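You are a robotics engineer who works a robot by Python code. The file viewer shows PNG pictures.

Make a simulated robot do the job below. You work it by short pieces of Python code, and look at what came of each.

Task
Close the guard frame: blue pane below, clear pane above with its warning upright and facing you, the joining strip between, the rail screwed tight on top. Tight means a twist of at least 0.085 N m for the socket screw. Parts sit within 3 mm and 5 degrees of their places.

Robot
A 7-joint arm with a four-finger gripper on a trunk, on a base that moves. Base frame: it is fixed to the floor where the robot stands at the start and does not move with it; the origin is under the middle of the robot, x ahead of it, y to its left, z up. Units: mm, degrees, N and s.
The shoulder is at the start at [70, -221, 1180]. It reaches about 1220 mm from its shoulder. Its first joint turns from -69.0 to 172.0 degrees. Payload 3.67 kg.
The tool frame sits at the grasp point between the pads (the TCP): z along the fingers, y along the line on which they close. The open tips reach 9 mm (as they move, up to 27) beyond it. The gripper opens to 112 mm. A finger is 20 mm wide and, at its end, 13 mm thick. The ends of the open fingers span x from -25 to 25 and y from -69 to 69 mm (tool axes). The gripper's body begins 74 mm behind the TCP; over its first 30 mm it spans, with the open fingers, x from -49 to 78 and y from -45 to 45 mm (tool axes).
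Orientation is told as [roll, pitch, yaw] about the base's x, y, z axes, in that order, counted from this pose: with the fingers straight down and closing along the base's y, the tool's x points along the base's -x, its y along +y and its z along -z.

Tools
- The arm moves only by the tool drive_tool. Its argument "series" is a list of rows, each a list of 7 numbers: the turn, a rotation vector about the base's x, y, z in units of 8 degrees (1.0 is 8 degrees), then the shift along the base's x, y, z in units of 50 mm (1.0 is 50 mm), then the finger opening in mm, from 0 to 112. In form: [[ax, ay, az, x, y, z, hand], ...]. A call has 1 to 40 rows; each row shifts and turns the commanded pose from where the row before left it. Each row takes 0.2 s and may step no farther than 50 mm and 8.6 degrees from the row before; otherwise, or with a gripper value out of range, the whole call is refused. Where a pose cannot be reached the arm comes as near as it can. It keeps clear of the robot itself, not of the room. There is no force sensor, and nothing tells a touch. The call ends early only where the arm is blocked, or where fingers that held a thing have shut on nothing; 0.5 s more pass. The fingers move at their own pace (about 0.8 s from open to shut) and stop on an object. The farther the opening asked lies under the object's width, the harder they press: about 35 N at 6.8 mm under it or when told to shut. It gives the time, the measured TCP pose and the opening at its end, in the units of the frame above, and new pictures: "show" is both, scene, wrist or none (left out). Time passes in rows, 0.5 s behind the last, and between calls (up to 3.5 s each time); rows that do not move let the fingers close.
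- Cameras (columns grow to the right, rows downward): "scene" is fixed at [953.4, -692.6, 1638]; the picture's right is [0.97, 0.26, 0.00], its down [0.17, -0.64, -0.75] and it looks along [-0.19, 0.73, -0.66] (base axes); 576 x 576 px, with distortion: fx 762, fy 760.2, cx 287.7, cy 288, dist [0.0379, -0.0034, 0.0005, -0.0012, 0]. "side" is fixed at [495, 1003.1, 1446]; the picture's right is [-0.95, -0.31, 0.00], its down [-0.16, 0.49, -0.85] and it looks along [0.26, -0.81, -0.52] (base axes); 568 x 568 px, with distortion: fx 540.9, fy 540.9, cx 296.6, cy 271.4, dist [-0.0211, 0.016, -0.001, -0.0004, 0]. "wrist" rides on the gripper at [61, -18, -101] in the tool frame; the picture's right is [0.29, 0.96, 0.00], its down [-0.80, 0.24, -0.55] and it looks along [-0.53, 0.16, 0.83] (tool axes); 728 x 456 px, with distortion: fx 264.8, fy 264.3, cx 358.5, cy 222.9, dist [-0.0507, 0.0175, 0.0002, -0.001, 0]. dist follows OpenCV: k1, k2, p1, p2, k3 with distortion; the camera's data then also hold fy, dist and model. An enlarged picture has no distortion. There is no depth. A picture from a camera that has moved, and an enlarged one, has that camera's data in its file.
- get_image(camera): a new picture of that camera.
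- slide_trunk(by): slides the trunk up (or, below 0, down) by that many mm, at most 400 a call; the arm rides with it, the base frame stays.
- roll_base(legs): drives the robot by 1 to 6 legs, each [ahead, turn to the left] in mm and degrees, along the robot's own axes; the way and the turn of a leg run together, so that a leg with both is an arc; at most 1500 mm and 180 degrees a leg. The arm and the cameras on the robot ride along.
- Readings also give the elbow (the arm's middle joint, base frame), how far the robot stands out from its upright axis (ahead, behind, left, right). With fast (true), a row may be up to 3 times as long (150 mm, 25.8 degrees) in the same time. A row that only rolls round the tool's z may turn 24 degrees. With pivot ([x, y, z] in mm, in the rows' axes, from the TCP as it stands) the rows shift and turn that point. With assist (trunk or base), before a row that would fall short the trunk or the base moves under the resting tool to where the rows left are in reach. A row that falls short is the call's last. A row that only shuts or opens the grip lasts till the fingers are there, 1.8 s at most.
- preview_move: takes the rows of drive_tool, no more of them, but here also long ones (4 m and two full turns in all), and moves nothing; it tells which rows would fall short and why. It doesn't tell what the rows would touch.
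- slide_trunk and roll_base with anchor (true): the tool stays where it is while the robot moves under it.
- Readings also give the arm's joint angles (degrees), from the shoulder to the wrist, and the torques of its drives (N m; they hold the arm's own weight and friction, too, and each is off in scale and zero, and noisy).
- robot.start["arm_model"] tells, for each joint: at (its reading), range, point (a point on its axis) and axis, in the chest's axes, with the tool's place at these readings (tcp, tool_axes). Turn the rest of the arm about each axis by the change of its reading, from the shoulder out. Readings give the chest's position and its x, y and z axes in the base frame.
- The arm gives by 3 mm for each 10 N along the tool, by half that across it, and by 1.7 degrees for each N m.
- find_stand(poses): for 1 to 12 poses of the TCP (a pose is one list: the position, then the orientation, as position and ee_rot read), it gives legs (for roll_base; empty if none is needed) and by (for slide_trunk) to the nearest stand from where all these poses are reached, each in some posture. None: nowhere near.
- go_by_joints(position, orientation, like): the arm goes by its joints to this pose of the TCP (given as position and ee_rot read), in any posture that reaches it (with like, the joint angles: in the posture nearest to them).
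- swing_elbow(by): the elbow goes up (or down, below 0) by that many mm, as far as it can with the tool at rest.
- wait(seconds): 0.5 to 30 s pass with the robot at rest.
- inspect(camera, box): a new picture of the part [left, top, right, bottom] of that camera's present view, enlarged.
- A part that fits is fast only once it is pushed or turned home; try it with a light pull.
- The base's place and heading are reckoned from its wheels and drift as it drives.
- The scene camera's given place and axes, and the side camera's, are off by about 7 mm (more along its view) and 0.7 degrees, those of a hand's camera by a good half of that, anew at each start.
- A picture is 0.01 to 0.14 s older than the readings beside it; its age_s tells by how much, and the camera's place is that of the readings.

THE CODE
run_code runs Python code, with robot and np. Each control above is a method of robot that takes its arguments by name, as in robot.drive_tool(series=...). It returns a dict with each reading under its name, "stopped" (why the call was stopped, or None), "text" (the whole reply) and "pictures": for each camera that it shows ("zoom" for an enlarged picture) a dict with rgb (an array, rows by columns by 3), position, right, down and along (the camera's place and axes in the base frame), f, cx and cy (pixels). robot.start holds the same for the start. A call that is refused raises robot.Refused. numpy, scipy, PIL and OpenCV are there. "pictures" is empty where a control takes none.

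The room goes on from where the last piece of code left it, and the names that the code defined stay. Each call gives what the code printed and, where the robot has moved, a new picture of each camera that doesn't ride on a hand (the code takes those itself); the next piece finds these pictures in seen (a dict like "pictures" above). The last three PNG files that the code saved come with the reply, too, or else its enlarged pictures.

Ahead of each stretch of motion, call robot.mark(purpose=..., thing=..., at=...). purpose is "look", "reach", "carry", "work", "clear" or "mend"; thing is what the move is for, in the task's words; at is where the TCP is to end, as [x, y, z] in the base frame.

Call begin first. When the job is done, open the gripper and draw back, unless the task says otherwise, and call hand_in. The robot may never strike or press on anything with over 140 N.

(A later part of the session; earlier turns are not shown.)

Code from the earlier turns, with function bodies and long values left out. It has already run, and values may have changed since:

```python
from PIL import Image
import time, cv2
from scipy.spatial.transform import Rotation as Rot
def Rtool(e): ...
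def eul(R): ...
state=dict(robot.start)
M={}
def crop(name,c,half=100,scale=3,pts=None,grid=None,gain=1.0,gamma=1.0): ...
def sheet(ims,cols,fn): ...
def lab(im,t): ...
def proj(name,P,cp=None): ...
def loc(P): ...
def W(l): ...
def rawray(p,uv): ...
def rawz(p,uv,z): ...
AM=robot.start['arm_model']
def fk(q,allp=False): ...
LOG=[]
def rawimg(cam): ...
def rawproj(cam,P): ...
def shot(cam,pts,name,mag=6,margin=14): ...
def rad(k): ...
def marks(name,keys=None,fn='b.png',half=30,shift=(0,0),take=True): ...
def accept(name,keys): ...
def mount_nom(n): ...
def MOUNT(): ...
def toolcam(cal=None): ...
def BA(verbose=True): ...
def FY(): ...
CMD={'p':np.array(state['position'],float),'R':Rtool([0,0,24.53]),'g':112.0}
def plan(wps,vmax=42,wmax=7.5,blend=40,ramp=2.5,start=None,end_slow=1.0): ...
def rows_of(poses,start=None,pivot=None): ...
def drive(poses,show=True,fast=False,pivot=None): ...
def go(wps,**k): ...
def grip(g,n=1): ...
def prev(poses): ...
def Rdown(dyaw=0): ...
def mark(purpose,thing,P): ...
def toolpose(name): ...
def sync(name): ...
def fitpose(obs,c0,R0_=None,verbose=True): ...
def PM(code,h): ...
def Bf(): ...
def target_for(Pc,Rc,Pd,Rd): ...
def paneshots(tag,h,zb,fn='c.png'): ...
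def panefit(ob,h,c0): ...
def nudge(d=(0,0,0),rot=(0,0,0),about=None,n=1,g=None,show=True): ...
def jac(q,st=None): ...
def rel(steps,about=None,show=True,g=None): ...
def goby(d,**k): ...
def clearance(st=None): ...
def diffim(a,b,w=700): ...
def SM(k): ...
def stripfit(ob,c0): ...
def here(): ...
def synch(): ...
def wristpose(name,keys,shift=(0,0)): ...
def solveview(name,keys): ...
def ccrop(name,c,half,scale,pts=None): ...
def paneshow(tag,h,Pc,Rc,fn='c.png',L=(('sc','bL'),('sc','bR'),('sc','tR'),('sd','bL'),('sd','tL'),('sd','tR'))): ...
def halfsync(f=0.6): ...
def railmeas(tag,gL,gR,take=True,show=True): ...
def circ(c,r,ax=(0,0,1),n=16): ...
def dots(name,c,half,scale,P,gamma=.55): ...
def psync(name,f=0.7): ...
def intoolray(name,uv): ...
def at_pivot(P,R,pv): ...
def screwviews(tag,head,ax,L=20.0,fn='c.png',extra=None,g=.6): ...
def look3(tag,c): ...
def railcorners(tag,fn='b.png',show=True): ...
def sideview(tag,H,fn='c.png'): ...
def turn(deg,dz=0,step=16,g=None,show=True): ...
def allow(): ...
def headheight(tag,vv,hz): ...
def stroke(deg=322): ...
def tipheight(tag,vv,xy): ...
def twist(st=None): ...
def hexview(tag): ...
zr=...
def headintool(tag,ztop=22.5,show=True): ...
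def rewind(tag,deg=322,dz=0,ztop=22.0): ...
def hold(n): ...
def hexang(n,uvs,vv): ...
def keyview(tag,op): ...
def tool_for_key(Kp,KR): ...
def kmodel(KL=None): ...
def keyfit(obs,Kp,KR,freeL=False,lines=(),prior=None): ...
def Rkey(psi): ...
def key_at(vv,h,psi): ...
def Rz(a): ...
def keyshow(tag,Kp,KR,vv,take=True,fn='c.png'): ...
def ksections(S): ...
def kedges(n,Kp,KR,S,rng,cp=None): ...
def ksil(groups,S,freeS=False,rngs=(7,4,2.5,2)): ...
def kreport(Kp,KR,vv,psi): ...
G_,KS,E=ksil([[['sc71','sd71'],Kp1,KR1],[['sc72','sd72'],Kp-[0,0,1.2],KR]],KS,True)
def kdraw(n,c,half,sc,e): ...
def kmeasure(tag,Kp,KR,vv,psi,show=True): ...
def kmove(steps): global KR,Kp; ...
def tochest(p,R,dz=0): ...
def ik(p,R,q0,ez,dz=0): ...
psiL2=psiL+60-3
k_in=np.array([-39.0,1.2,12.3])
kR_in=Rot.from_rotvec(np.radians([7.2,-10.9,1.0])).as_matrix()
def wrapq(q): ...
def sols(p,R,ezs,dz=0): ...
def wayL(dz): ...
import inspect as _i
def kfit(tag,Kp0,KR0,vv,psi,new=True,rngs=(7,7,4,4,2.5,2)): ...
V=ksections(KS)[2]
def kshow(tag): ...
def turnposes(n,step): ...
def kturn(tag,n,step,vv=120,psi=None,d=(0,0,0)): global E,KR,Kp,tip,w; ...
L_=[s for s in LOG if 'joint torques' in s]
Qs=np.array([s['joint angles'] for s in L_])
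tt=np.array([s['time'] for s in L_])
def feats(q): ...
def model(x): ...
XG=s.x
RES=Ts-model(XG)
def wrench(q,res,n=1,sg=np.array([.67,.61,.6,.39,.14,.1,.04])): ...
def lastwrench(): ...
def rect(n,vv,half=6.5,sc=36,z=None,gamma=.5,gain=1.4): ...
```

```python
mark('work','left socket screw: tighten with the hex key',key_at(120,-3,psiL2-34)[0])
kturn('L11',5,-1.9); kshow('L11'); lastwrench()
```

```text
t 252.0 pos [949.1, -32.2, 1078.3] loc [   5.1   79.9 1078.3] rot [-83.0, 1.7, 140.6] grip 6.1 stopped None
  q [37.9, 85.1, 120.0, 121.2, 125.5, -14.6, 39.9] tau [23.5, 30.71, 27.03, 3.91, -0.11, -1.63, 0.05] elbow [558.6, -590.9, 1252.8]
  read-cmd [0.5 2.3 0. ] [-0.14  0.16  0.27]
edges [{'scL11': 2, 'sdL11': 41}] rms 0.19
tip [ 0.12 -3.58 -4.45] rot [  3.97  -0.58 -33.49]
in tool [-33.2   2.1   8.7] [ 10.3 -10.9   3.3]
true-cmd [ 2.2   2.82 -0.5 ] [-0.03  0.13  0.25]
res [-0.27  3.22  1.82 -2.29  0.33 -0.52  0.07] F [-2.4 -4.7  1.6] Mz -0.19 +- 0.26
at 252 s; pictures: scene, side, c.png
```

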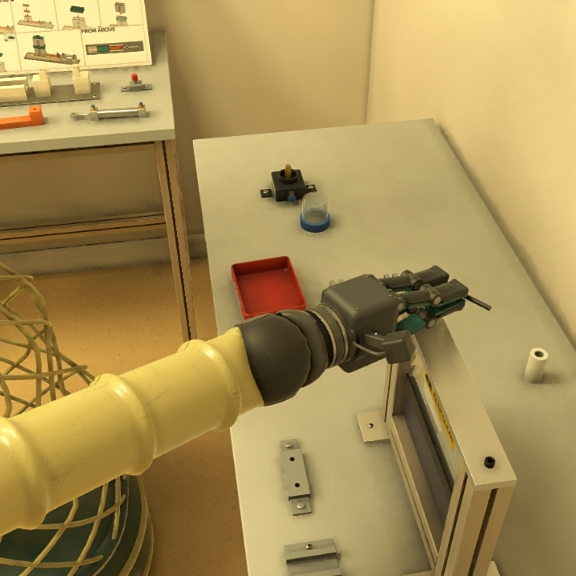

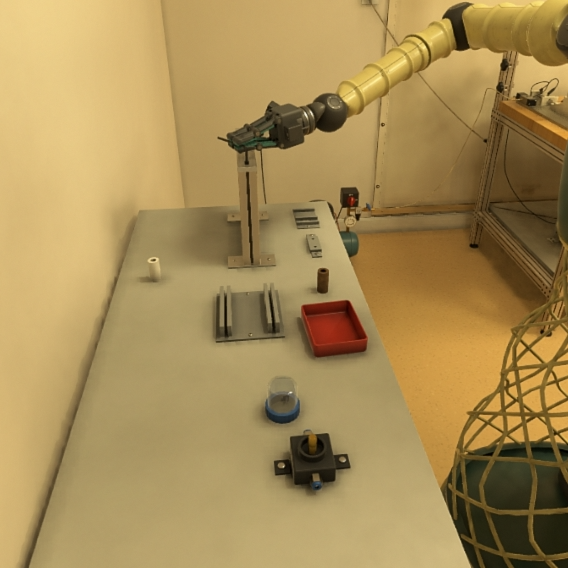

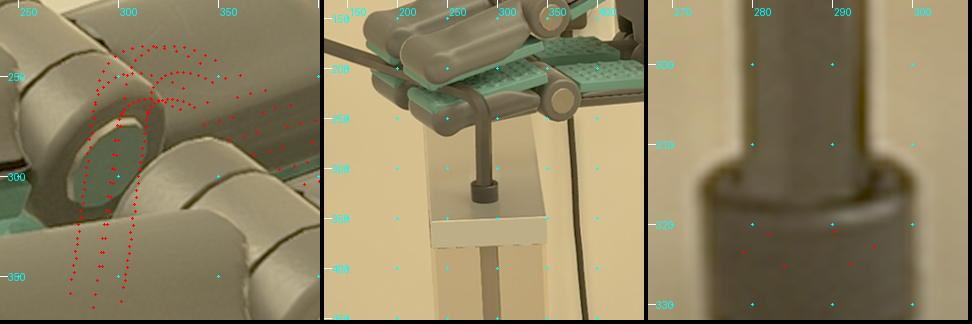

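```python
tp,tR=here(); kR2=Rot.from_rotvec(np.radians([7.7,-11.1,0.8])).as_matrix(); k2=np.array([-39,1.2,13.8])
Kp,KR,tip,w,E=kfit('L11',tp+tR@k2,tR@kR2,120,psiL2,new=False)
def patch(n,P,h=70):
    c=proj(n,np.array(P,float),toolcam()); g=np.arange(-h,h,dtype=np.float32); X,Y=np.meshgrid(g+c[0],g+c[1])
    return cv2.remap(M[n]['rgb'],X.astype(np.float32),Y.astype(np.float32),cv2.INTER_CUBIC)
ims=[]
for P in (k2+kR2@[90,0,0],k2+kR2@[2,6,0]):
    A=patch('wL8',P).mean(2).astype(np.float32)
    for n in ['wL8','wL9','wL10','wL11']:
        B=patch(n,P); ims.append(lab(Image.fromarray(B).resize((280,280),Image.BICUBIC),n))
        try: cc,Wm=cv2.findTransformECC(A,B.mean(2).astype(np.float32),np.eye(2,3,dtype=np.float32),cv2.MOTION_TRANSLATION); print(n,Wm[:,2].round(2),round(cc,3))
        except Exception as e: print(n,'fail')
sheet(ims,4,'c.png')
for s in LOG:
    if 'joint torques' in s and 100<s['time']<205: print(s['time'],loc(np.array(s['position'])).round(1),s['ee_rot'][2],s['joint angles'][6],s['joint torques'][6],s['grip_width'])
```

```text
edges [{'scL11': 28, 'sdL11': 50}] rms 0.29
tip [ 0.23  0.12 -3.2 ] rot [  2.04  -1.34 -30.24]
in tool [-37.5   0.5  10.6] [  9.5 -14.1   1.2]
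wL8 [-0.  0.] 1.0
wL9 [-0.91 -0.23] 0.999
wL10 [0.06 0.31] 0.996
wL11 [-8.17  1.61] 0.995
wL8 [-0.  0.] 1.0
wL9 [ 0.17 -0.26] 0.994
wL10 [ 0.2  -0.51] 0.992
wL11 [-0.54  4.74] 0.943
100.5 [  -8.8 -134.6 1086.6] -97.0 -44.1 0.0 10.0
101.4 [  -7.4 -131.  1082.2] -97.0 -44.0 0.02 10.0
103.1 [  -6.8 -132.  1071.7] -97.2 -43.9 -0.05 10.0
106.9 [  15.  -112.8 1071.4] 54.4 158.9 -0.09 10.0
107.5 [  15.  -112.9 1071.4] 54.4 158.9 -0.03 10.0
108.4 [  13.4 -113.3 1072.7] 54.8 158.6 -0.05 19.1
112.0 [  16.4 -123.3 1072. ] 16.9 -156.9 0.01 19.1
113.4 [  15.  -122.4 1072.5] 16.9 -156.6 0.04 8.7
117.8 [  13.2 -114.3 1070.6] 54.6 162.2 -0.06 8.7
118.5 [  13.  -114.3 1072.9] 54.6 162.1 -0.06 19.0
122.3 [  16.  -123.  1072.5] 16.9 -156.4 -0.01 19.0
122.8 [  16.3 -122.4 1070.6] 16.9 -156.4 0.01 10.1
127.2 [  13.8 -114.3 1072. ] 54.4 164.4 -0.09 8.9
127.9 [  13.5 -114.1 1074.7] 55.1 163.9 -0.04 18.7
131.4 [  16.1 -122.1 1072.7] 16.8 -156.4 0.01 18.7
132.0 [  16.6 -122.1 1072.6] 16.8 -156.5 0.01 0.0
132.6 [  16.3 -122.2 1072.4] 16.8 -156.5 -0.05 18.9
133.4 [  15.6 -124.4 1068.3] 16.8 -156.6 0.0 18.9
133.6 [  15.6 -124.6 1068.2] 16.8 -156.6 -0.03 18.9
134.2 [  15.8 -122.  1068.3] 16.8 -156.5 -0.06 10.0
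138.7 [  14.3 -113.6 1067. ] 54.7 164.5 0.03 10.0
139.4 [  10.8 -111.8 1069. ] 54.6 164.6 -0.03 18.9
143.0 [  14.7 -120.5 1069.1] 16.9 -156.3 0.02 18.9
143.6 [  15.3 -122.1 1066.9] 17.0 -156.5 -0.03 9.7
146.3 [ -11.8 -117.2 1066.7] -168.6 30.4 0.01 8.7
148.0 [  -5.9 -108.7 1067.8] 146.6 75.8 -0.01 8.7
149.8 [   4.7 -108.3 1067. ] 101.6 119.5 0.08 8.7
151.5 [  14.4 -112.  1068.3] 56.8 162.3 0.07 10.1
152.3 [  13.1 -112.7 1069. ] 56.7 162.2 -0.06 21.6
157.0 [  13.5  128.2 1070.7] 39.8 -153.1 -0.01 22.0
157.8 [  13.2  123.3 1070.7] 39.8 -153.7 -0.01 18.8
158.7 [  13.7  123.5 1071. ] 39.8 -153.7 0.0 9.3
163.1 [   9.4  131.6 1070.2] 79.9 159.0 -0.04 8.7
163.7 [   9.3  131.8 1071.6] 79.8 158.9 -0.07 18.3
167.3 [  13.7  122.8 1072.9] 40.1 -153.9 -0.04 18.3
167.8 [  13.4  122.3 1070.5] 39.9 -153.7 0.01 18.3
168.4 [  13.6  122.7 1070.9] 39.9 -153.7 -0.05 9.4
172.8 [   9.7  130.7 1070.4] 79.9 159.3 -0.07 8.9
173.4 [   8.3  131.4 1070. ] 80.0 159.3 -0.04 18.6
176.9 [  13.3  121.6 1068.7] 40.3 -154.2 0.03 18.6
177.5 [  13.9  121.6 1069.1] 39.8 -153.7 0.0 9.9
181.9 [   8.4  131.5 1068.4] 79.7 159.9 -0.06 8.8
182.5 [   8.5  132.6 1068.1] 79.8 159.7 -0.08 18.7
186.1 [  14.3  123.2 1067.9] 40.0 -153.9 0.01 18.7
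186.6 [  15.3  124.1 1068.4] 39.8 -153.7 0.01 18.7
187.2 [  13.2  122.5 1068.7] 39.8 -153.7 -0.06 9.8
189.2 [   1.3  106.6 1069.3] -65.3 -50.3 -0.08 9.8
191.9 [  -3.7  133.2 1067.7] 130.1 113.4 0.09 8.8
193.7 [   6.7  131.7 1067.9] 89.7 150.9 0.03 9.9
194.2 [   6.9  131.5 1067.9] 89.7 151.0 -0.06 16.8
195.5 [  -3.9  132.4 1069.2] 130.2 113.2 0.01 16.8
196.0 [  -3.2  132.6 1070. ] 130.2 113.0 -0.03 9.1
197.1 [  -0.7  133.9 1068.9] 123.6 119.6 0.22 9.1
197.8 [   0.5  132.9 1068.5] 119.7 123.1 0.14 9.2
198.3 [   0.5  132.9 1068.5] 119.5 123.3 0.11 9.2
198.8 [   0.5  132.9 1068.5] 119.5 123.4 0.13 9.2
199.3 [   0.5  132.9 1068.5] 119.5 123.4 0.07 9.2
199.8 [   0.5  132.9 1068.5] 119.5 123.4 0.07 9.2
200.4 [  -0.8  134.5 1069.3] 119.0 123.9 0.01 19.9
204.9 [-169.5 -100.6  851.9] -64.8 -65.8 0.0 19.9
at 252 s; pictures: c.png
```

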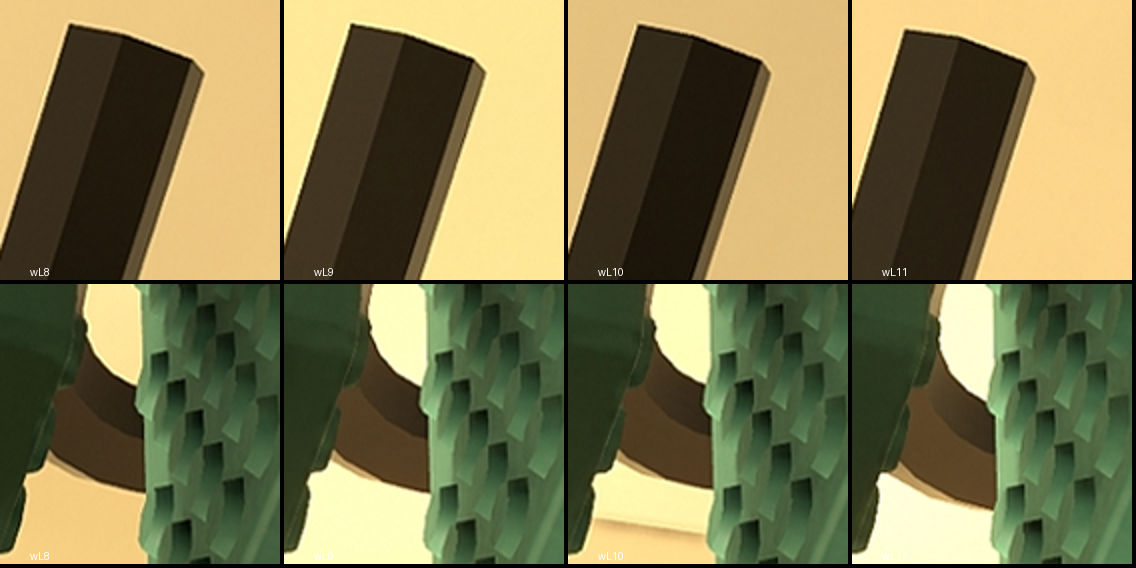

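```python
mark('clear','left socket screw: unload the hex key and lift it out',CMD['p']+[0,0,11])
TPK=[CMD['p']+Bf()@[0.4,0.7,0]]
kmove([(0.3,0.5,0,0,0,1.3),(0.2,0.3,0.3,0,0,1.2),(0,0,1.5,0,0,0.5),(0,0,2.5,0,0,0),(0,0,3.5,0,0,0),(0,0,3.5,0,0,0)])
KLO=0
Kp,KR,tip,w,E=kfit('L12',Kp,KR,120,psiL2); shot('wrist',[Kp+KR@[0,0,0],Kp+KR@[80,0,0],Kp+KR@[40,0,0]],'wL12'); lastwrench()
def kslip(n,ref):
    P=k2+kR2@[90,0,0]; A=patch(ref,P).mean(2).astype(np.float32); B=patch(n,P).mean(2).astype(np.float32)
    cc,Wm=cv2.findTransformECC(A,B,np.eye(2,3,dtype=np.float32),cv2.MOTION_TRANSLATION,(3,200,1e-6),None,9); print('end shift px',Wm[:,2].round(2),round(cc,3))
kslip('wL12','wL11')
sheet([crop('sd'+t,proj('sd'+t,W((0,120,zr+8))),24,9,gamma=.6,gain=1.3) for t in ['L0','L12']],2,'c.png')
```

```text
t 253.7 pos [951.7, -33.4, 1089.1] loc [   6.9   77.7 1089.1] rot [-83.5, 1.8, 143.0] grip 6.1 stopped None
  q [37.3, 85.5, 121.8, 120.4, 115.2, -11.9, 50.5] tau [23.97, 27.78, 25.97, 6.05, -0.45, -1.15, 0.01] elbow [561.1, -588.7, 1254.4]
  read-cmd [ 1.2 -1.  -0.5] [ 0.2  -0.22 -0.31]
edges [{'scL12': 32, 'sdL12': 62}] rms 0.43
tip [ 1.66 -0.89  7.98] rot [  5.09  -3.24 -28.11]
in tool [-39.    0.3  11.1] [ 12.6 -13.7   1.8]
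res [ 0.11 -0.15  0.48  0.11 -0.13  0.2   0.03] F [-0.1 -0.2  0.4] Mz 0.39 +- 0.3
end shift px [2.15 0.41] 0.995
at 254 s; pictures: scene, side, c.png
```

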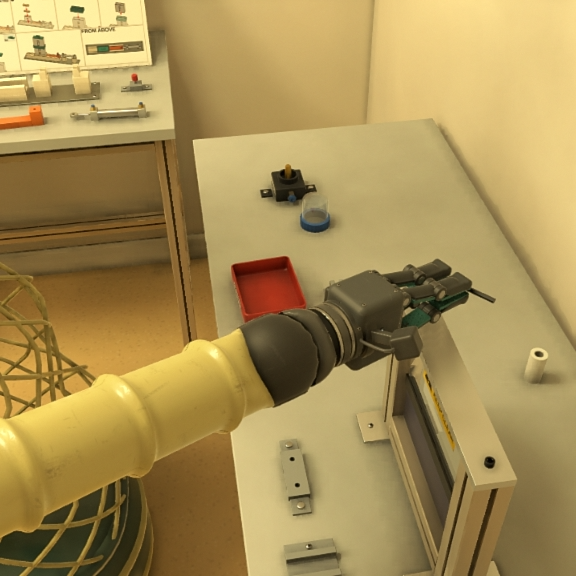

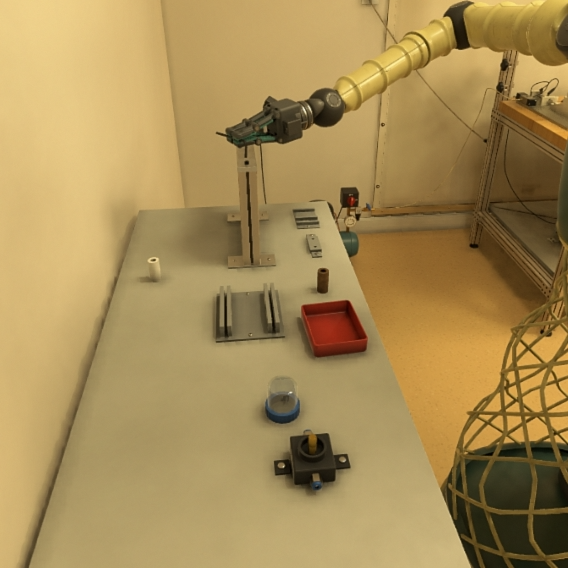

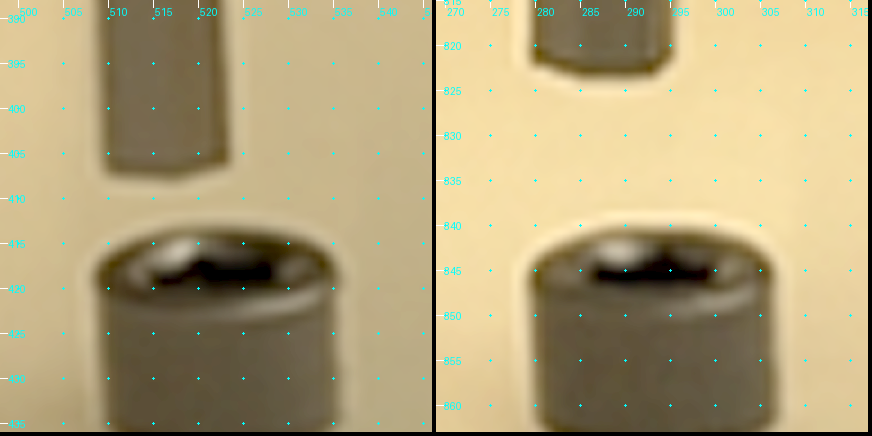

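```python
k_in=np.array([-39,0.8,11.3]); kR_in=Rot.from_rotvec(np.radians([12.4,-13.7,1.7])).as_matrix()
psiR2=83.0; pR,RR=key_at(-120,5,psiR2)
pa,Ra=key_at(112,28,psiL2-27)
ps=plan([(pa,Ra,0),(pR+[0,0,23],RR,0),(pR,RR,0)],blend=[12,12],vmax=24,wmax=5,ramp=2,end_slow=1.3)
more=[key_at(-120,-3,psiR2-a)+(0,) for a in range(0,45,5)]
prev(ps+more); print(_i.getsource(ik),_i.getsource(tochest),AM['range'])
for p,R,g in ps+more[-1:]: 
    Kp_=p+R@k_in; KR_=R@kR_in; print(loc(p).round(1), 'tip',(loc(Kp_+KR_@[0,KS[1],0])-[0,0,zr+6]).round(1),np.round(eul(R),1))
```

```text
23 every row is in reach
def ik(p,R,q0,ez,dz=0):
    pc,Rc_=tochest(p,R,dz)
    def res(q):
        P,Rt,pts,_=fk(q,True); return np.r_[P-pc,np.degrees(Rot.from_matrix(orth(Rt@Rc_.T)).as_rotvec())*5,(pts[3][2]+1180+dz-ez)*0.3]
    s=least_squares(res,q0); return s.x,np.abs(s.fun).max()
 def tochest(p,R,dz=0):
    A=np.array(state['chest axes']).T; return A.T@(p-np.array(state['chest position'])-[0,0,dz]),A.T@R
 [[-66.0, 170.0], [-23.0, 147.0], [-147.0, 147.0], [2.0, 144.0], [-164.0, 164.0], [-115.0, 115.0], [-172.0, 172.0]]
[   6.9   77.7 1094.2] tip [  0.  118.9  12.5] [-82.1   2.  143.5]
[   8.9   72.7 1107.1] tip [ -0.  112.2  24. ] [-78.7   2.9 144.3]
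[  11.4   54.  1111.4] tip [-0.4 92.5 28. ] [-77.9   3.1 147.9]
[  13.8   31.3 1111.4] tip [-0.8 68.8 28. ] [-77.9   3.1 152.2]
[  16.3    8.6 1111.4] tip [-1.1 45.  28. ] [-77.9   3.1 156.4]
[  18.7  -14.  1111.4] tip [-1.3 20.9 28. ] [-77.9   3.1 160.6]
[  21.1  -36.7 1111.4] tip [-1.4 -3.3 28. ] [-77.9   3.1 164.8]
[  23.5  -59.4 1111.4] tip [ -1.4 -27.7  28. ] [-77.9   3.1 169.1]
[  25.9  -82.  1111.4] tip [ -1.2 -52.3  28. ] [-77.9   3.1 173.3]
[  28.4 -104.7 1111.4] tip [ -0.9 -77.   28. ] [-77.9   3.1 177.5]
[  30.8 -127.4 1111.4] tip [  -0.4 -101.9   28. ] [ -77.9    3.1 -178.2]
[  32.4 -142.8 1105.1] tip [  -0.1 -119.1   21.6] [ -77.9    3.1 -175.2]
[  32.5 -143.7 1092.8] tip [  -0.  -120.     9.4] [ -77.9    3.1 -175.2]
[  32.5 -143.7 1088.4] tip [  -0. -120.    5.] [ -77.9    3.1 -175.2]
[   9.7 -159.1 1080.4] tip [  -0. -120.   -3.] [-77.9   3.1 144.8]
at 254 s; pictures: scene, side
```

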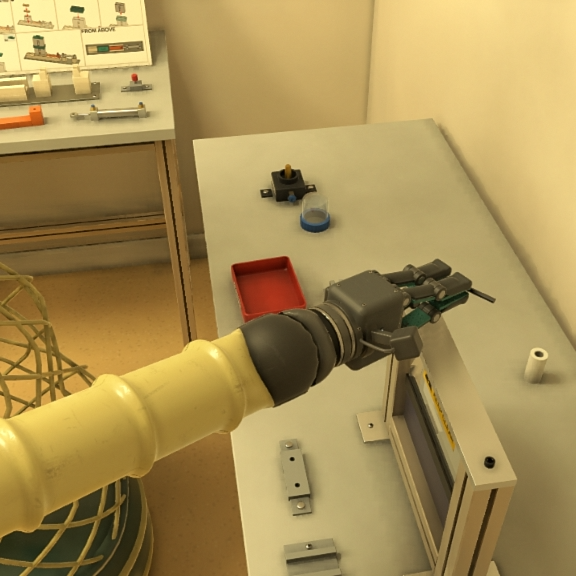

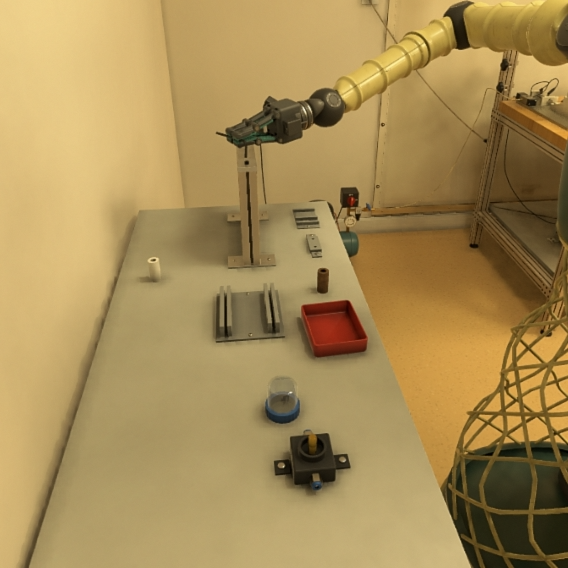

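```python
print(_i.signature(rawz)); rawimg('side'); wl=loc(rawz('side',(420,208),0)); print('far wall foot',wl.round())
assert wl[1]<-700
mark('carry','hex key to the right socket screw',pR)
drive(ps)
tp,tR=here(); TPK=[tp.copy()]
Kp,KR,tip,w,E=kfit('R0',tp+tR@k_in,tR@kR_in,-120,psiR2)
def kshow(tag,vv=-120):
    sheet([dots('sc'+tag,proj('sc'+tag,Kp+KR@[5,16,0]),(106,106),1.5,(Kp+V@KR.T).reshape(-1,3)),crop('sd'+tag,proj('sd'+tag,Kp+KR@[20,22,0]),(160,160),1,gamma=.6),dots('sd'+tag,proj('sd'+tag,W((0,vv,zr+7))),20,8,np.r_[Kp+V[0]@KR.T])],3,'c.png')
kshow('R0')
shot('scene',[W((0,120,zr+6))],'scLx'); sheet([lab(Image.fromarray(rect(n,vv,sc=24)),n) for n,vv in [('sc64',120),('scLx',120)]],2,'a.png'); lastwrench()
```

```text
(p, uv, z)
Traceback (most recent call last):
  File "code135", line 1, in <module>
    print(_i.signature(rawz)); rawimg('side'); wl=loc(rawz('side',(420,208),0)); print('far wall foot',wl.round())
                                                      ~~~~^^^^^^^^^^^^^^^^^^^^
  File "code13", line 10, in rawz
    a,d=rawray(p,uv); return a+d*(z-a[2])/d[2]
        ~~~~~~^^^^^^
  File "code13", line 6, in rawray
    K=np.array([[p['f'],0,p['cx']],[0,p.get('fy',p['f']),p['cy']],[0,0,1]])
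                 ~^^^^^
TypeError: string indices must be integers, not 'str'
at 254 s; pictures: none, as the robot has not moved
```

```python
pic=robot.get_image(camera='side')['pictures']['side']; wl=loc(rawz(pic,(420,208),0)); print('far wall foot',wl.round())
assert wl[1]<-700
mark('carry','hex key to the right socket screw',pR)
drive(ps)
tp,tR=here(); TPK=[tp.copy()]
Kp,KR,tip,w,E=kfit('R0',tp+tR@k_in,tR@kR_in,-120,psiR2)
def kshow(tag,vv=-120):
    sheet([dots('sc'+tag,proj('sc'+tag,Kp+KR@[5,16,0]),(106,106),1.5,(Kp+V@KR.T).reshape(-1,3)),crop('sd'+tag,proj('sd'+tag,Kp+KR@[20,22,0]),(160,160),1,gamma=.6),dots('sd'+tag,proj('sd'+tag,W((0,vv,zr+7))),20,8,np.r_[Kp+V[0]@KR.T])],3,'c.png')
kshow('R0')
shot('scene',[W((0,120,zr+6))],'scLx'); sheet([lab(Image.fromarray(rect(n,vv,sc=24)),n) for n,vv in [('sc64',120),('scLx',120)]],2,'a.png'); lastwrench()
```

```text
far wall foot [-1156. -1825.     0.]
t 262.6 pos [1071.1, -224.2, 1086.6] loc [  33.6 -145.8 1086.6] rot [-78.1, 3.1, -175.6] grip 6.1 stopped None
  q [124.8, 54.6, -2.3, 70.5, 43.1, -83.9, 134.1] tau [40.35, -23.79, 13.37, -7.27, 1.43, -0.9, -0.08] elbow [710.7, -418.7, 1442.2]
  read-cmd [ 1.8 -1.4 -1.8] [ 0.19  0.06 -0.4 ]
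edges [{'scR0': 55, 'sdR0': 73}] rms 0.21
tip [2.26 1.04 3.88] rot [ 3.75 -0.38 -0.32]
in tool [-38.4   1.3  12.7] [ 15.8 -13.7   2.3]
res [ 1.41 -0.87 -0.13 -0.18  0.02  0.23 -0.06] F [ 1.4 -0.1 -0.2] Mz 0.12 +- 0.17
at 263 s; pictures: scene, side, c.png, a.png
```

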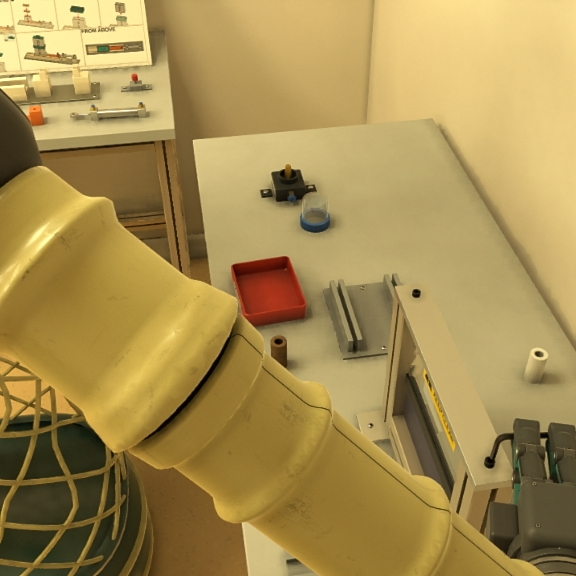

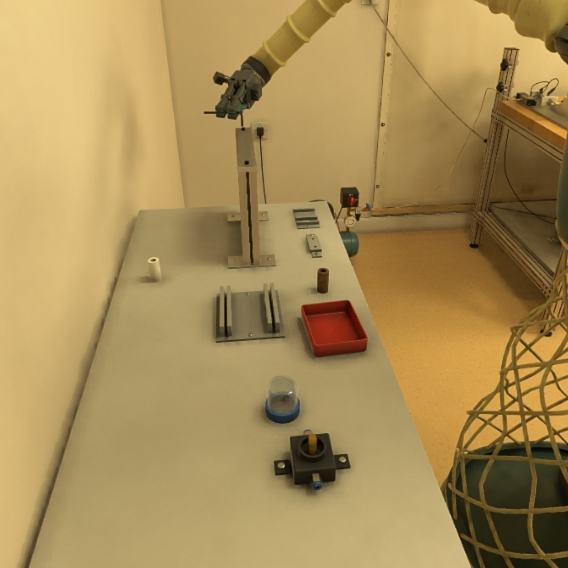

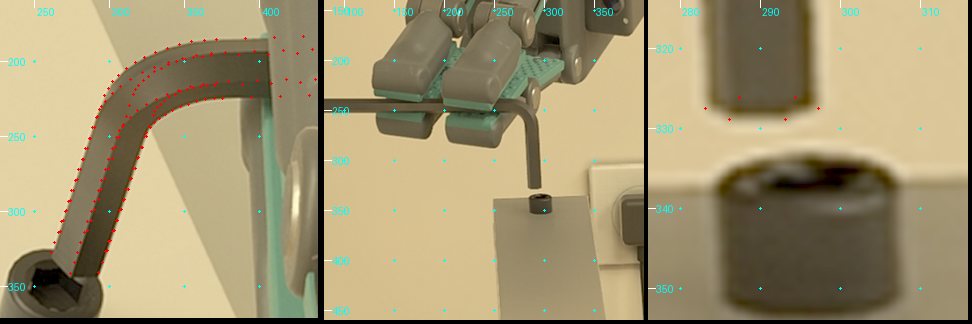

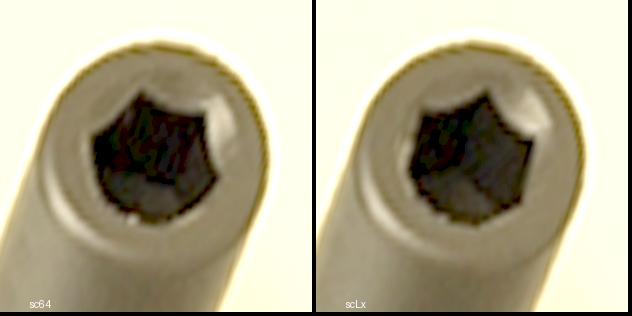

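```python
mark('work','right socket screw: put the hex key in',key_at(-120,-3,psiR2)[0])
kmove([(-0.9,-0.5,-0.9,-2.0,0.2,0.3)]*2)
Kp,KR,tip,w,E=kfit('R1',Kp,KR,-120,psiR2); kshow('R1'); lastwrench()
```

```text
t 264.1 pos [1070.0, -224.0, 1086.3] loc [  32.7 -145.1 1086.3] rot [-74.3, 4.1, -174.5] grip 6.1 stopped None
  q [126.0, 53.6, -4.1, 70.8, 41.1, -82.4, 133.3] tau [40.65, -24.14, 12.78, -7.83, 1.46, -0.95, -0.08] elbow [710.7, -412.9, 1451.5]
  read-cmd [ 2.7 -2.6 -1.9] [ 0.29  0.06 -0.14]
edges [{'scR1': 50, 'sdR1': 68}] rms 0.39
tip [ 0.04 -0.86  1.22] rot [0.36 0.05 0.57]
in tool [-37.9   0.3  12.8] [ 16.4 -13.8   2.3]
res [ 1.58 -0.65 -0.31 -0.51  0.07  0.16 -0.06] F [ 1.1 -0.9  0.4] Mz 0.11 +- 0.15
at 264 s; pictures: scene, side, c.png
```

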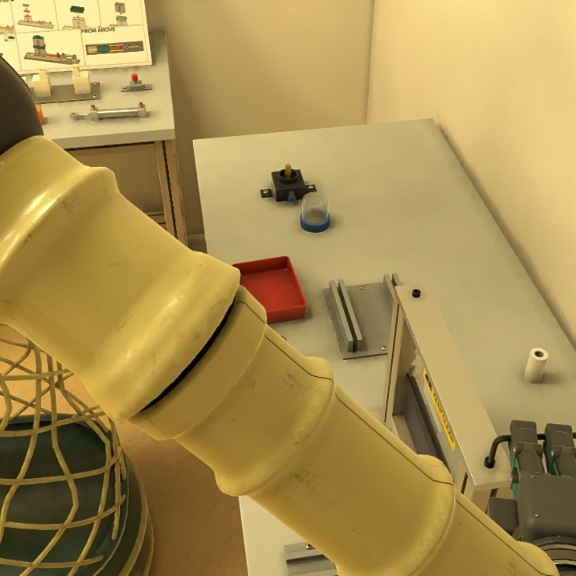

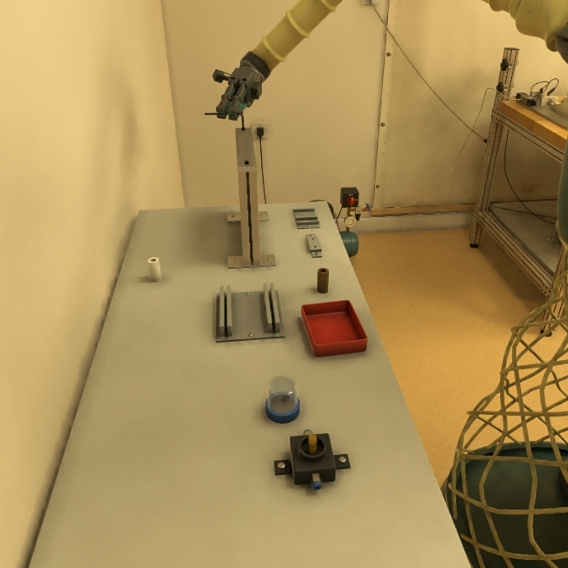

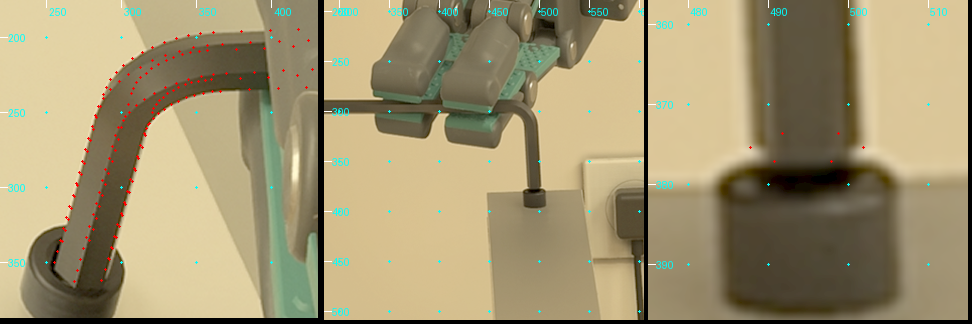

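```python
kmove([(0,0.6,-0.2,-0.3,0,0),(0,0,-0.7,0,0,0),(0,0,-1.2,0,0,0),(0,0,-1.2,0,0,0),(0,0,-0.9,0,0,0)])
KLO=3
Kp,KR,tip,w,E=kfit('R2',Kp,KR,-120,psiR2); kshow('R2'); lastwrench()
shot('wrist',[Kp+KR@[0,0,0],Kp+KR@[80,0,0],Kp+KR@[40,0,0]],'wR2'); kslip('wR2','wL12')
tp,tR=here(); print('true-cmd',((tp-CMD['p'])@Bf()).round(2),np.degrees(Rot.from_matrix(tR@CMD['R'].T).as_rotvec()@Bf()).round(2), (TPK[0]-CMD['p'])@Bf())
```

```text
t 265.2 pos [1068.3, -222.9, 1085.0] loc [  31.6 -143.4 1085. ] rot [-74.2, 4.1, -174.5] grip 6.1 stopped None
  q [125.9, 53.6, -4.1, 70.9, 41.1, -82.3, 133.1] tau [39.86, -23.06, 13.43, -7.74, 1.42, -0.89, 0.0] elbow [712.0, -416.4, 1448.2]
  read-cmd [ 1.4 -2.2  0.9] [ 0.46  0.18 -0.14]
edges [{'scR2': 52, 'sdR2': 68}] rms 0.45
tip [-0.98  0.95 -0.02] rot [0.43 0.02 0.53]
in tool [-38.8   0.   11.7] [ 16.5 -13.7   2.3]
res [ 0.79  0.37  0.36 -0.45  0.03  0.22  0.02] F [ 0.4 -0.7  0.2] Mz -0.11 +- 0.15
end shift px [ 2.67 -4.78] 0.998
true-cmd [ 0.13 -2.11 -0.05] [ 0.58 -0.03 -0.15] [ 0.82551525 -2.27150005 -0.52061403]
at 265 s; pictures: scene, side, c.png
```

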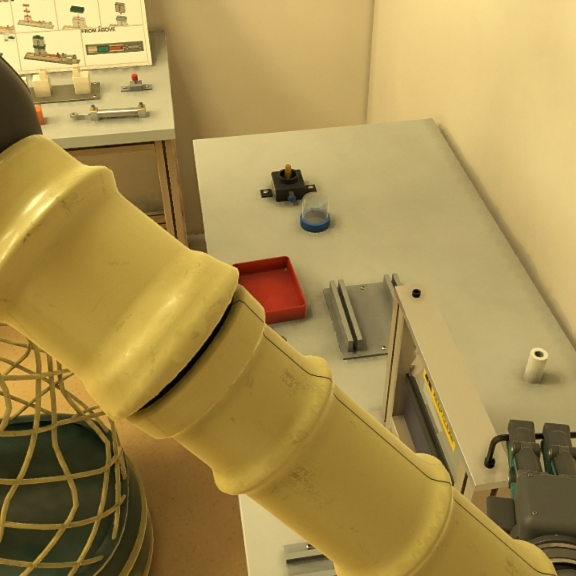

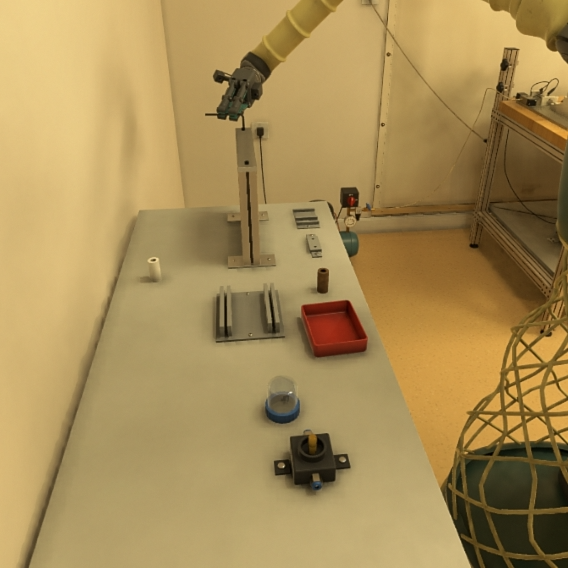

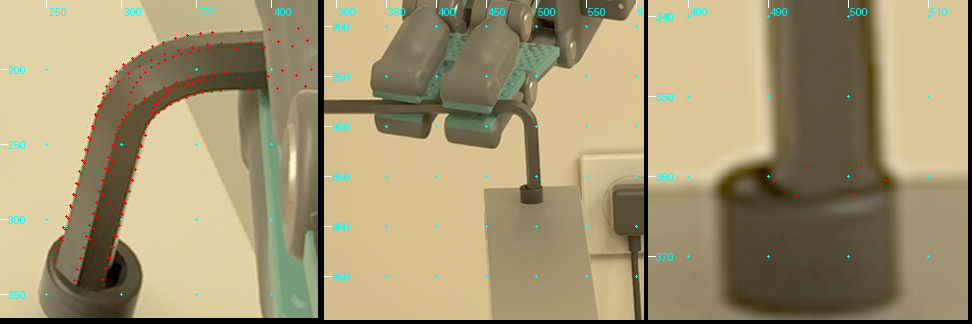

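```python
TPK=[tp.copy()]
kmove([(0.9,-0.9,0,0,0,0),(0,0,-0.5,0,0,0),(0,0,-1.1,0,0,0),(0,0,-1.1,0,0,0)])
Kp,KR,tip,w,E=kfit('R3',Kp,KR,-120,psiR2); kshow('R3'); lastwrench()
shot('wrist',[Kp+KR@[0,0,0],Kp+KR@[80,0,0],Kp+KR@[40,0,0]],'wR3'); kslip('wR3','wR2')
tp,tR=here(); print('true-cmd',((tp-CMD['p'])@Bf()).round(2),np.degrees(Rot.from_matrix(tR@CMD['R'].T).as_rotvec()@Bf()).round(2), (TPK[0]-CMD['p'])@Bf())
```

```text
t 266.2 pos [1070.2, -224.1, 1080.7] loc [  32.8 -145.3 1080.7] rot [-74.0, 3.9, -174.5] grip 6.1 stopped None
  q [125.0, 53.5, -3.8, 70.1, 41.2, -82.6, 133.3] tau [37.0, -23.24, 11.85, -7.09, 0.77, -0.48, -0.21] elbow [715.9, -411.1, 1444.4]
  read-cmd [ 2.1 -3.  -0.7] [ 0.24  0.36 -0.16]
edges [{'scR3': 46, 'sdR3': 68}] rms 0.38
tip [ 0.32  0.64 -3.57] rot [2.98 0.03 0.43]
in tool [-39.4   1.   12. ] [ 19.2 -13.6   2.7]
res [-2.3  -0.3  -1.02  0.28 -0.62  0.64 -0.19] F [ 1.  -0.1 -3.7] Mz 0.19 +- 0.15
end shift px [0.92 0.56] 0.999
true-cmd [ 1.11 -3.09 -0.07] [ 0.44  0.32 -0.1 ] [ 0.13163897 -2.10983588 -0.05447056]
at 266 s; pictures: scene, side, c.png
```

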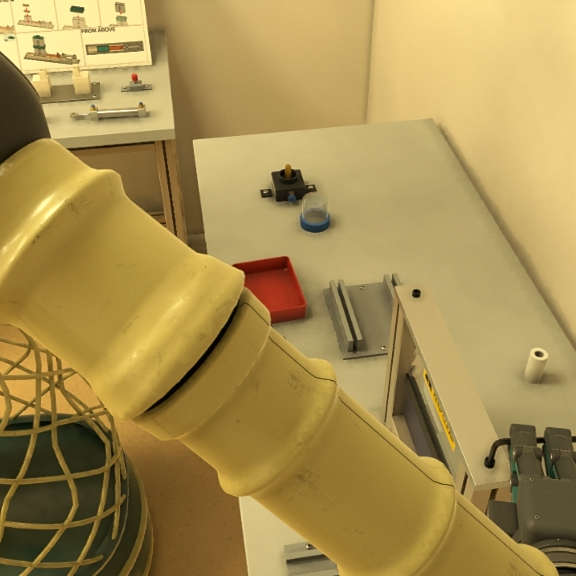

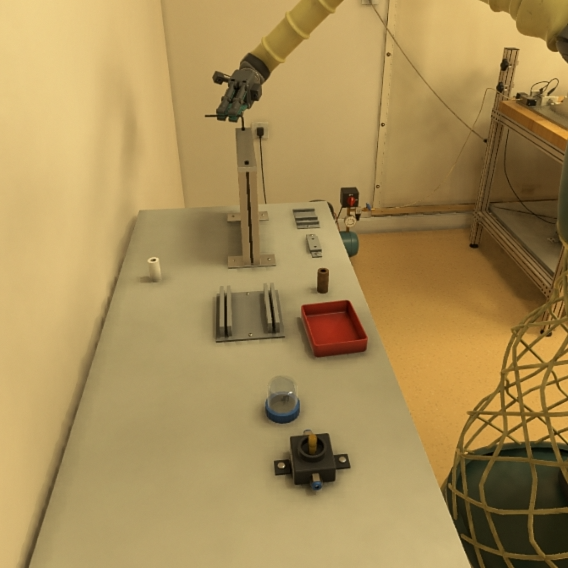

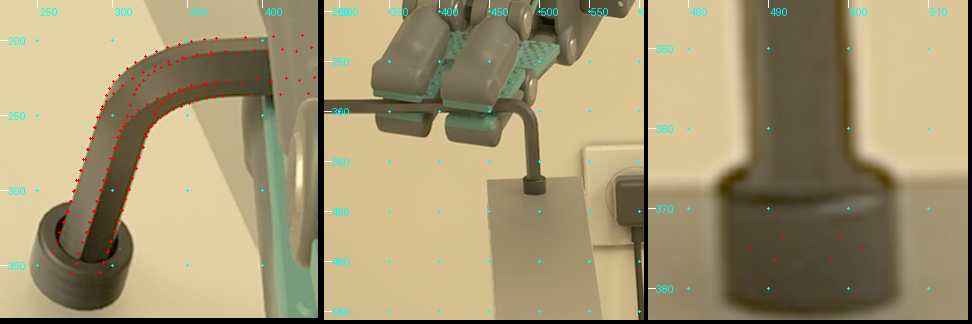

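```python
TPK=[CMD['p']+Bf()@[0.8,-2.2,0]]
mark('work','right socket screw: tighten with the hex key',key_at(-120,-3,psiR2-28)[0])
kturn('R4',6,-11/6,vv=-120,psi=psiR2,d=(-0.1,1.0,0.4)); kshow('R4'); lastwrench(); kslip('wR4','wR3')
```

```text
t 267.7 pos [1067.2, -229.7, 1081.2] loc [  27.7 -149.1 1081.2] rot [-74.0, 4.4, 174.9] grip 6.1 stopped None
  q [132.3, 56.2, -7.7, 78.0, 45.3, -71.4, 132.1] tau [33.82, -27.37, 13.51, -6.14, 0.75, -0.94, 0.12] elbow [685.1, -441.1, 1464.5]
  read-cmd [ 1.9 -2.  -0.6] [ 0.26 -0.19  0.24]
edges [{'scR4': 41, 'sdR4': 62}] rms 0.37
tip [ 0.21  0.33 -3.6 ] rot [ 1.08 -0.1  -8.86]
in tool [-37.7   0.2  10.8] [ 17.5 -15.    2.5]
true-cmd [ 0.32 -1.58 -1.29] [ 0.24 -0.25  0.19]
res [-2.09 -0.13 -1.04  0.3  -0.58  0.19  0.15] F [-1.9  0.1 -1.5] Mz -0.24 +- 0.15
end shift px [-3.43  0.6 ] 0.966
at 268 s; pictures: scene, side, c.png
```

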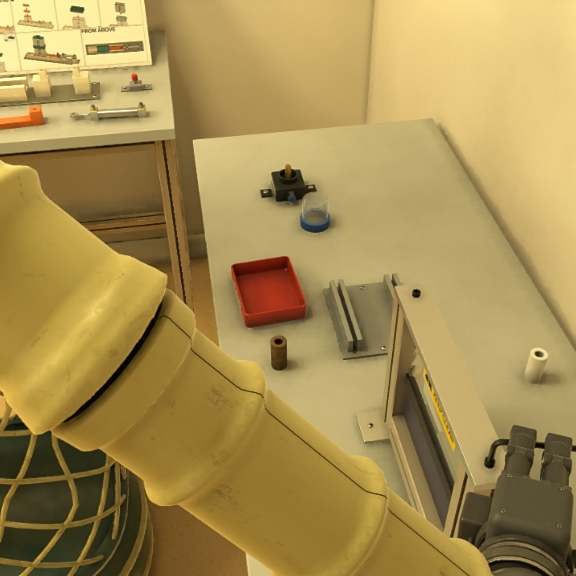

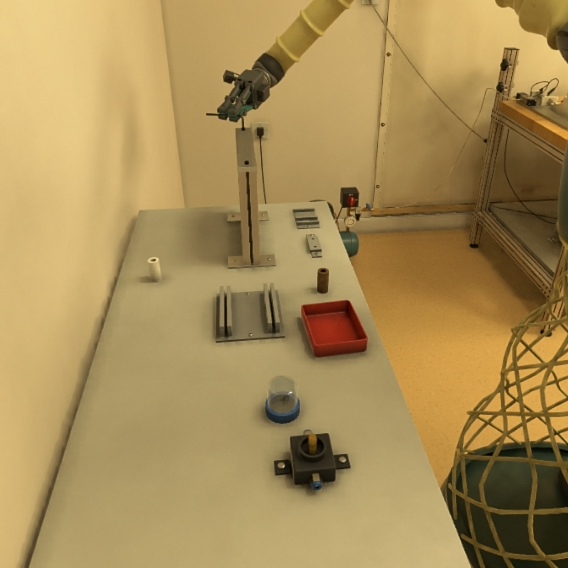

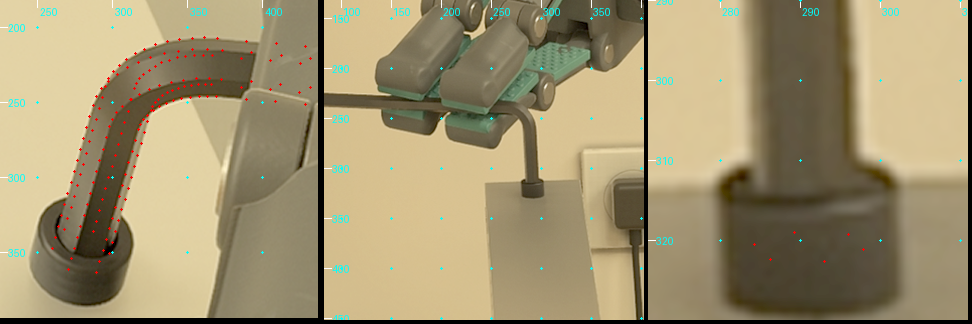

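```python
kturn('R5',3,-1.0,vv=-120,psi=psiR2); kshow('R5'); lastwrench(); kslip('wR5','wR3')
```

```text
t 268.4 pos [1066.1, -230.8, 1081.7] loc [  26.2 -149.6 1081.7] rot [-74.0, 4.4, 172.2] grip 6.1 stopped None
  q [134.2, 56.9, -8.8, 80.0, 46.5, -68.5, 131.6] tau [32.59, -27.59, 12.99, -5.13, 0.42, -1.09, 0.05] elbow [678.3, -451.5, 1470.9]
  read-cmd [ 1.6 -1.1 -0.1] [ 0.25 -0.2   0.54]
edges [{'scR5': 46, 'sdR5': 61}] rms 0.47
tip [ 0.2   0.3  -3.61] rot [  0.92  -0.2  -11.69]
in tool [-38.9   2.5  11. ] [ 17.2 -14.9   2.5]
true-cmd [ 1.55 -1.59  1.15] [ 0.24 -0.42  0.48]
res [-2.41  0.7  -1.97  1.05 -0.88  0.05  0.08] F [-3.1  0.2 -2.2] Mz -0.12 +- 0.15
end shift px [-4.08  0.31] 0.994
at 268 s; pictures: scene, side, c.png
```

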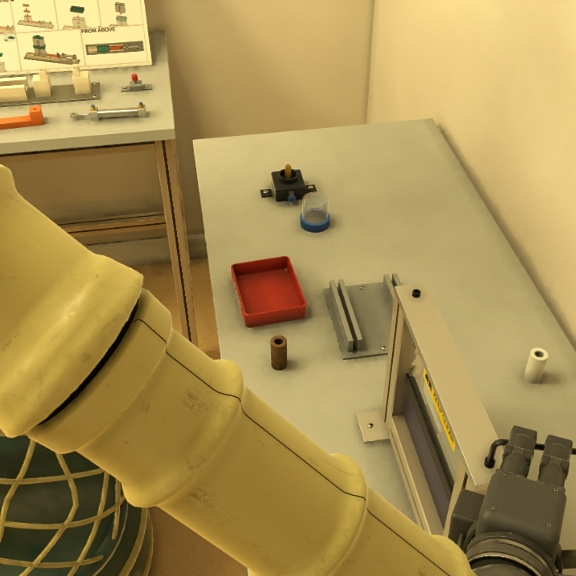

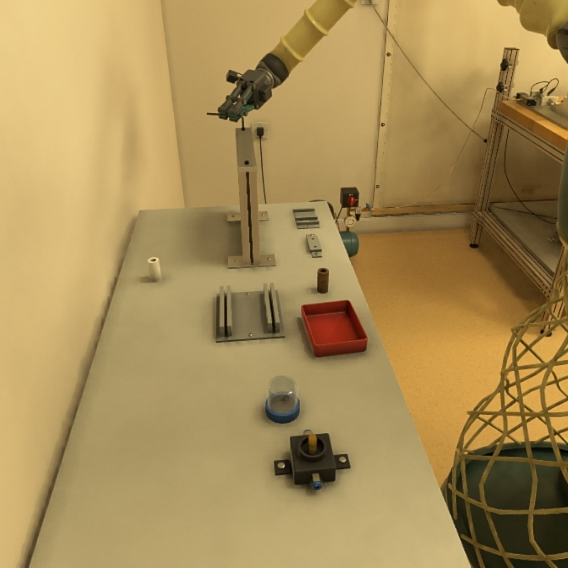

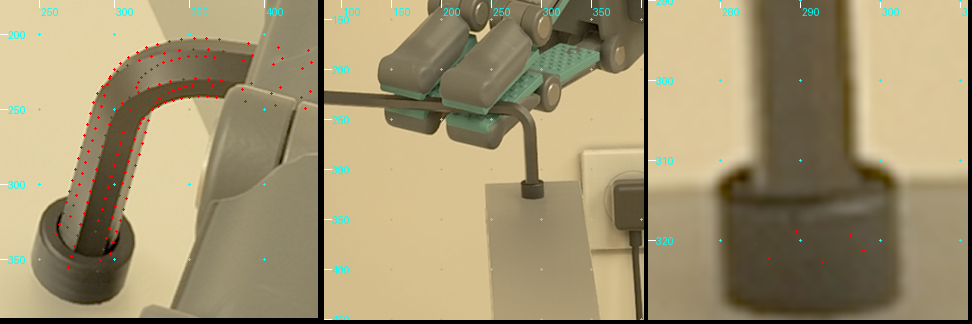

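```python
kturn('R6',6,-1.5,vv=-120,psi=psiR2,d=(0.4,0,0.1)); kshow('R6'); lastwrench(); kslip('wR6','wR3')
```

```text
t 269.8 pos [1063.7, -236.3, 1080.7] loc [  21.7 -153.6 1080.7] rot [-73.8, 4.6, 163.2] grip 6.1 stopped None
  q [140.6, 59.1, -12.4, 86.3, 51.2, -58.9, 129.2] tau [29.35, -28.75, 11.65, -5.08, 0.14, -0.59, 0.07] elbow [652.9, -472.6, 1480.2]
  read-cmd [ 1.9 -1.3 -1.2] [-0.03 -0.37  0.53]
edges [{'scR6': 30, 'sdR6': 56}] rms 0.58
tip [ 0.19  0.31 -3.55] rot [  1.1   -0.23 -20.  ]
in tool [-37.5  -0.2   9.8] [ 17.6 -15.7   2.7]
true-cmd [ 0.62 -0.71 -1.8 ] [-0.02 -0.46  0.41]
res [-2.78  2.75 -4.68  0.24 -1.02  0.6   0.1 ] F [-6.5 -3.  -2.4] Mz -0.48 +- 0.15
end shift px [-5.76  0.89] 0.999
at 270 s; pictures: scene, side, c.png
```

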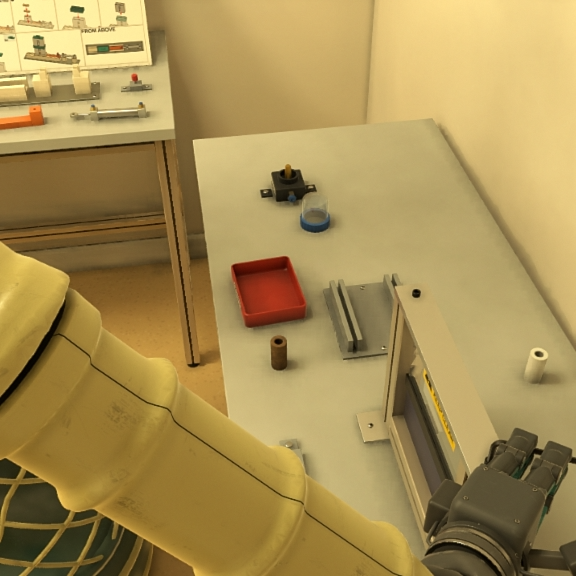

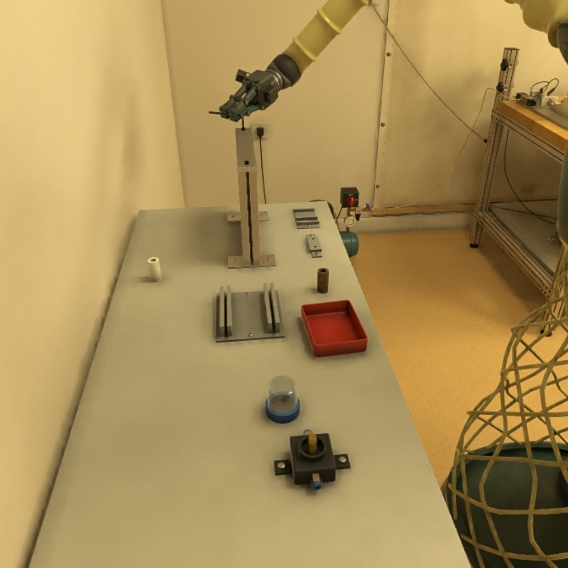

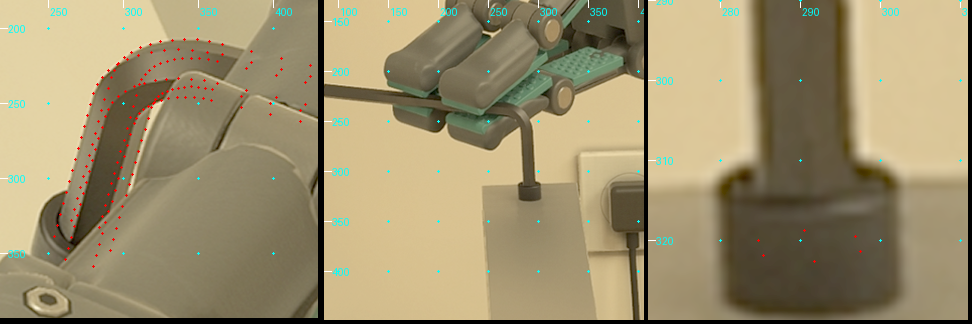

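```python
mark('clear','right socket screw: unload the hex key and lift it out',CMD['p']+[0,0,16])
kmove([(0.5,0.2,0,0,0,1.3),(0.3,0.1,0.3,0,0,1.2),(0,0,1.5,0,0,0.5),(0,0,3,0,0,0),(0,0,5,0,0,0),(0,0,6,0,0,0)])
KLO=0
Kp,KR,tip,w,E=kfit('R7',Kp,KR,-120,psiR2); lastwrench(); kshow('R7')
shot('wrist',[Kp+KR@[0,0,0],Kp+KR@[80,0,0],Kp+KR@[40,0,0]],'wR7'); kslip('wR7','wR3')
print(state["joints allow a turn about the tool's z of"])
```

```text
t 271.2 pos [1064.0, -237.7, 1083.0] loc [  21.4 -155.  1083. ] rot [-73.1, 4.8, 165.7] grip 6.1 stopped None
  q [140.9, 57.8, -12.9, 86.2, 49.5, -60.2, 129.7] tau [56.99, -38.83, 31.68, -18.71, 8.42, -3.01, 0.5] elbow [655.7, -469.3, 1488.5]
  read-cmd [  0.5  -5.1 -14.7] [-0.74 -0.39 -0.03]
edges [{'scR7': 16, 'sdR7': 10}] rms 0.73
tip [-3.15 -4.61 13.35] rot [-20.27   9.93 -25.18]
in tool [-37.1 -15.   15.2] [-5.3 -8.5  4.6]
res [ 24.39  -7.48  15.69 -13.15   7.23  -1.85   0.53] F [15.8 -7.7 29.3] Mz -0.36 +- 0.15
end shift px [-10.72  -0.54] 0.998
[50.0, -330.0]
at 271 s; pictures: scene, side, c.png
```

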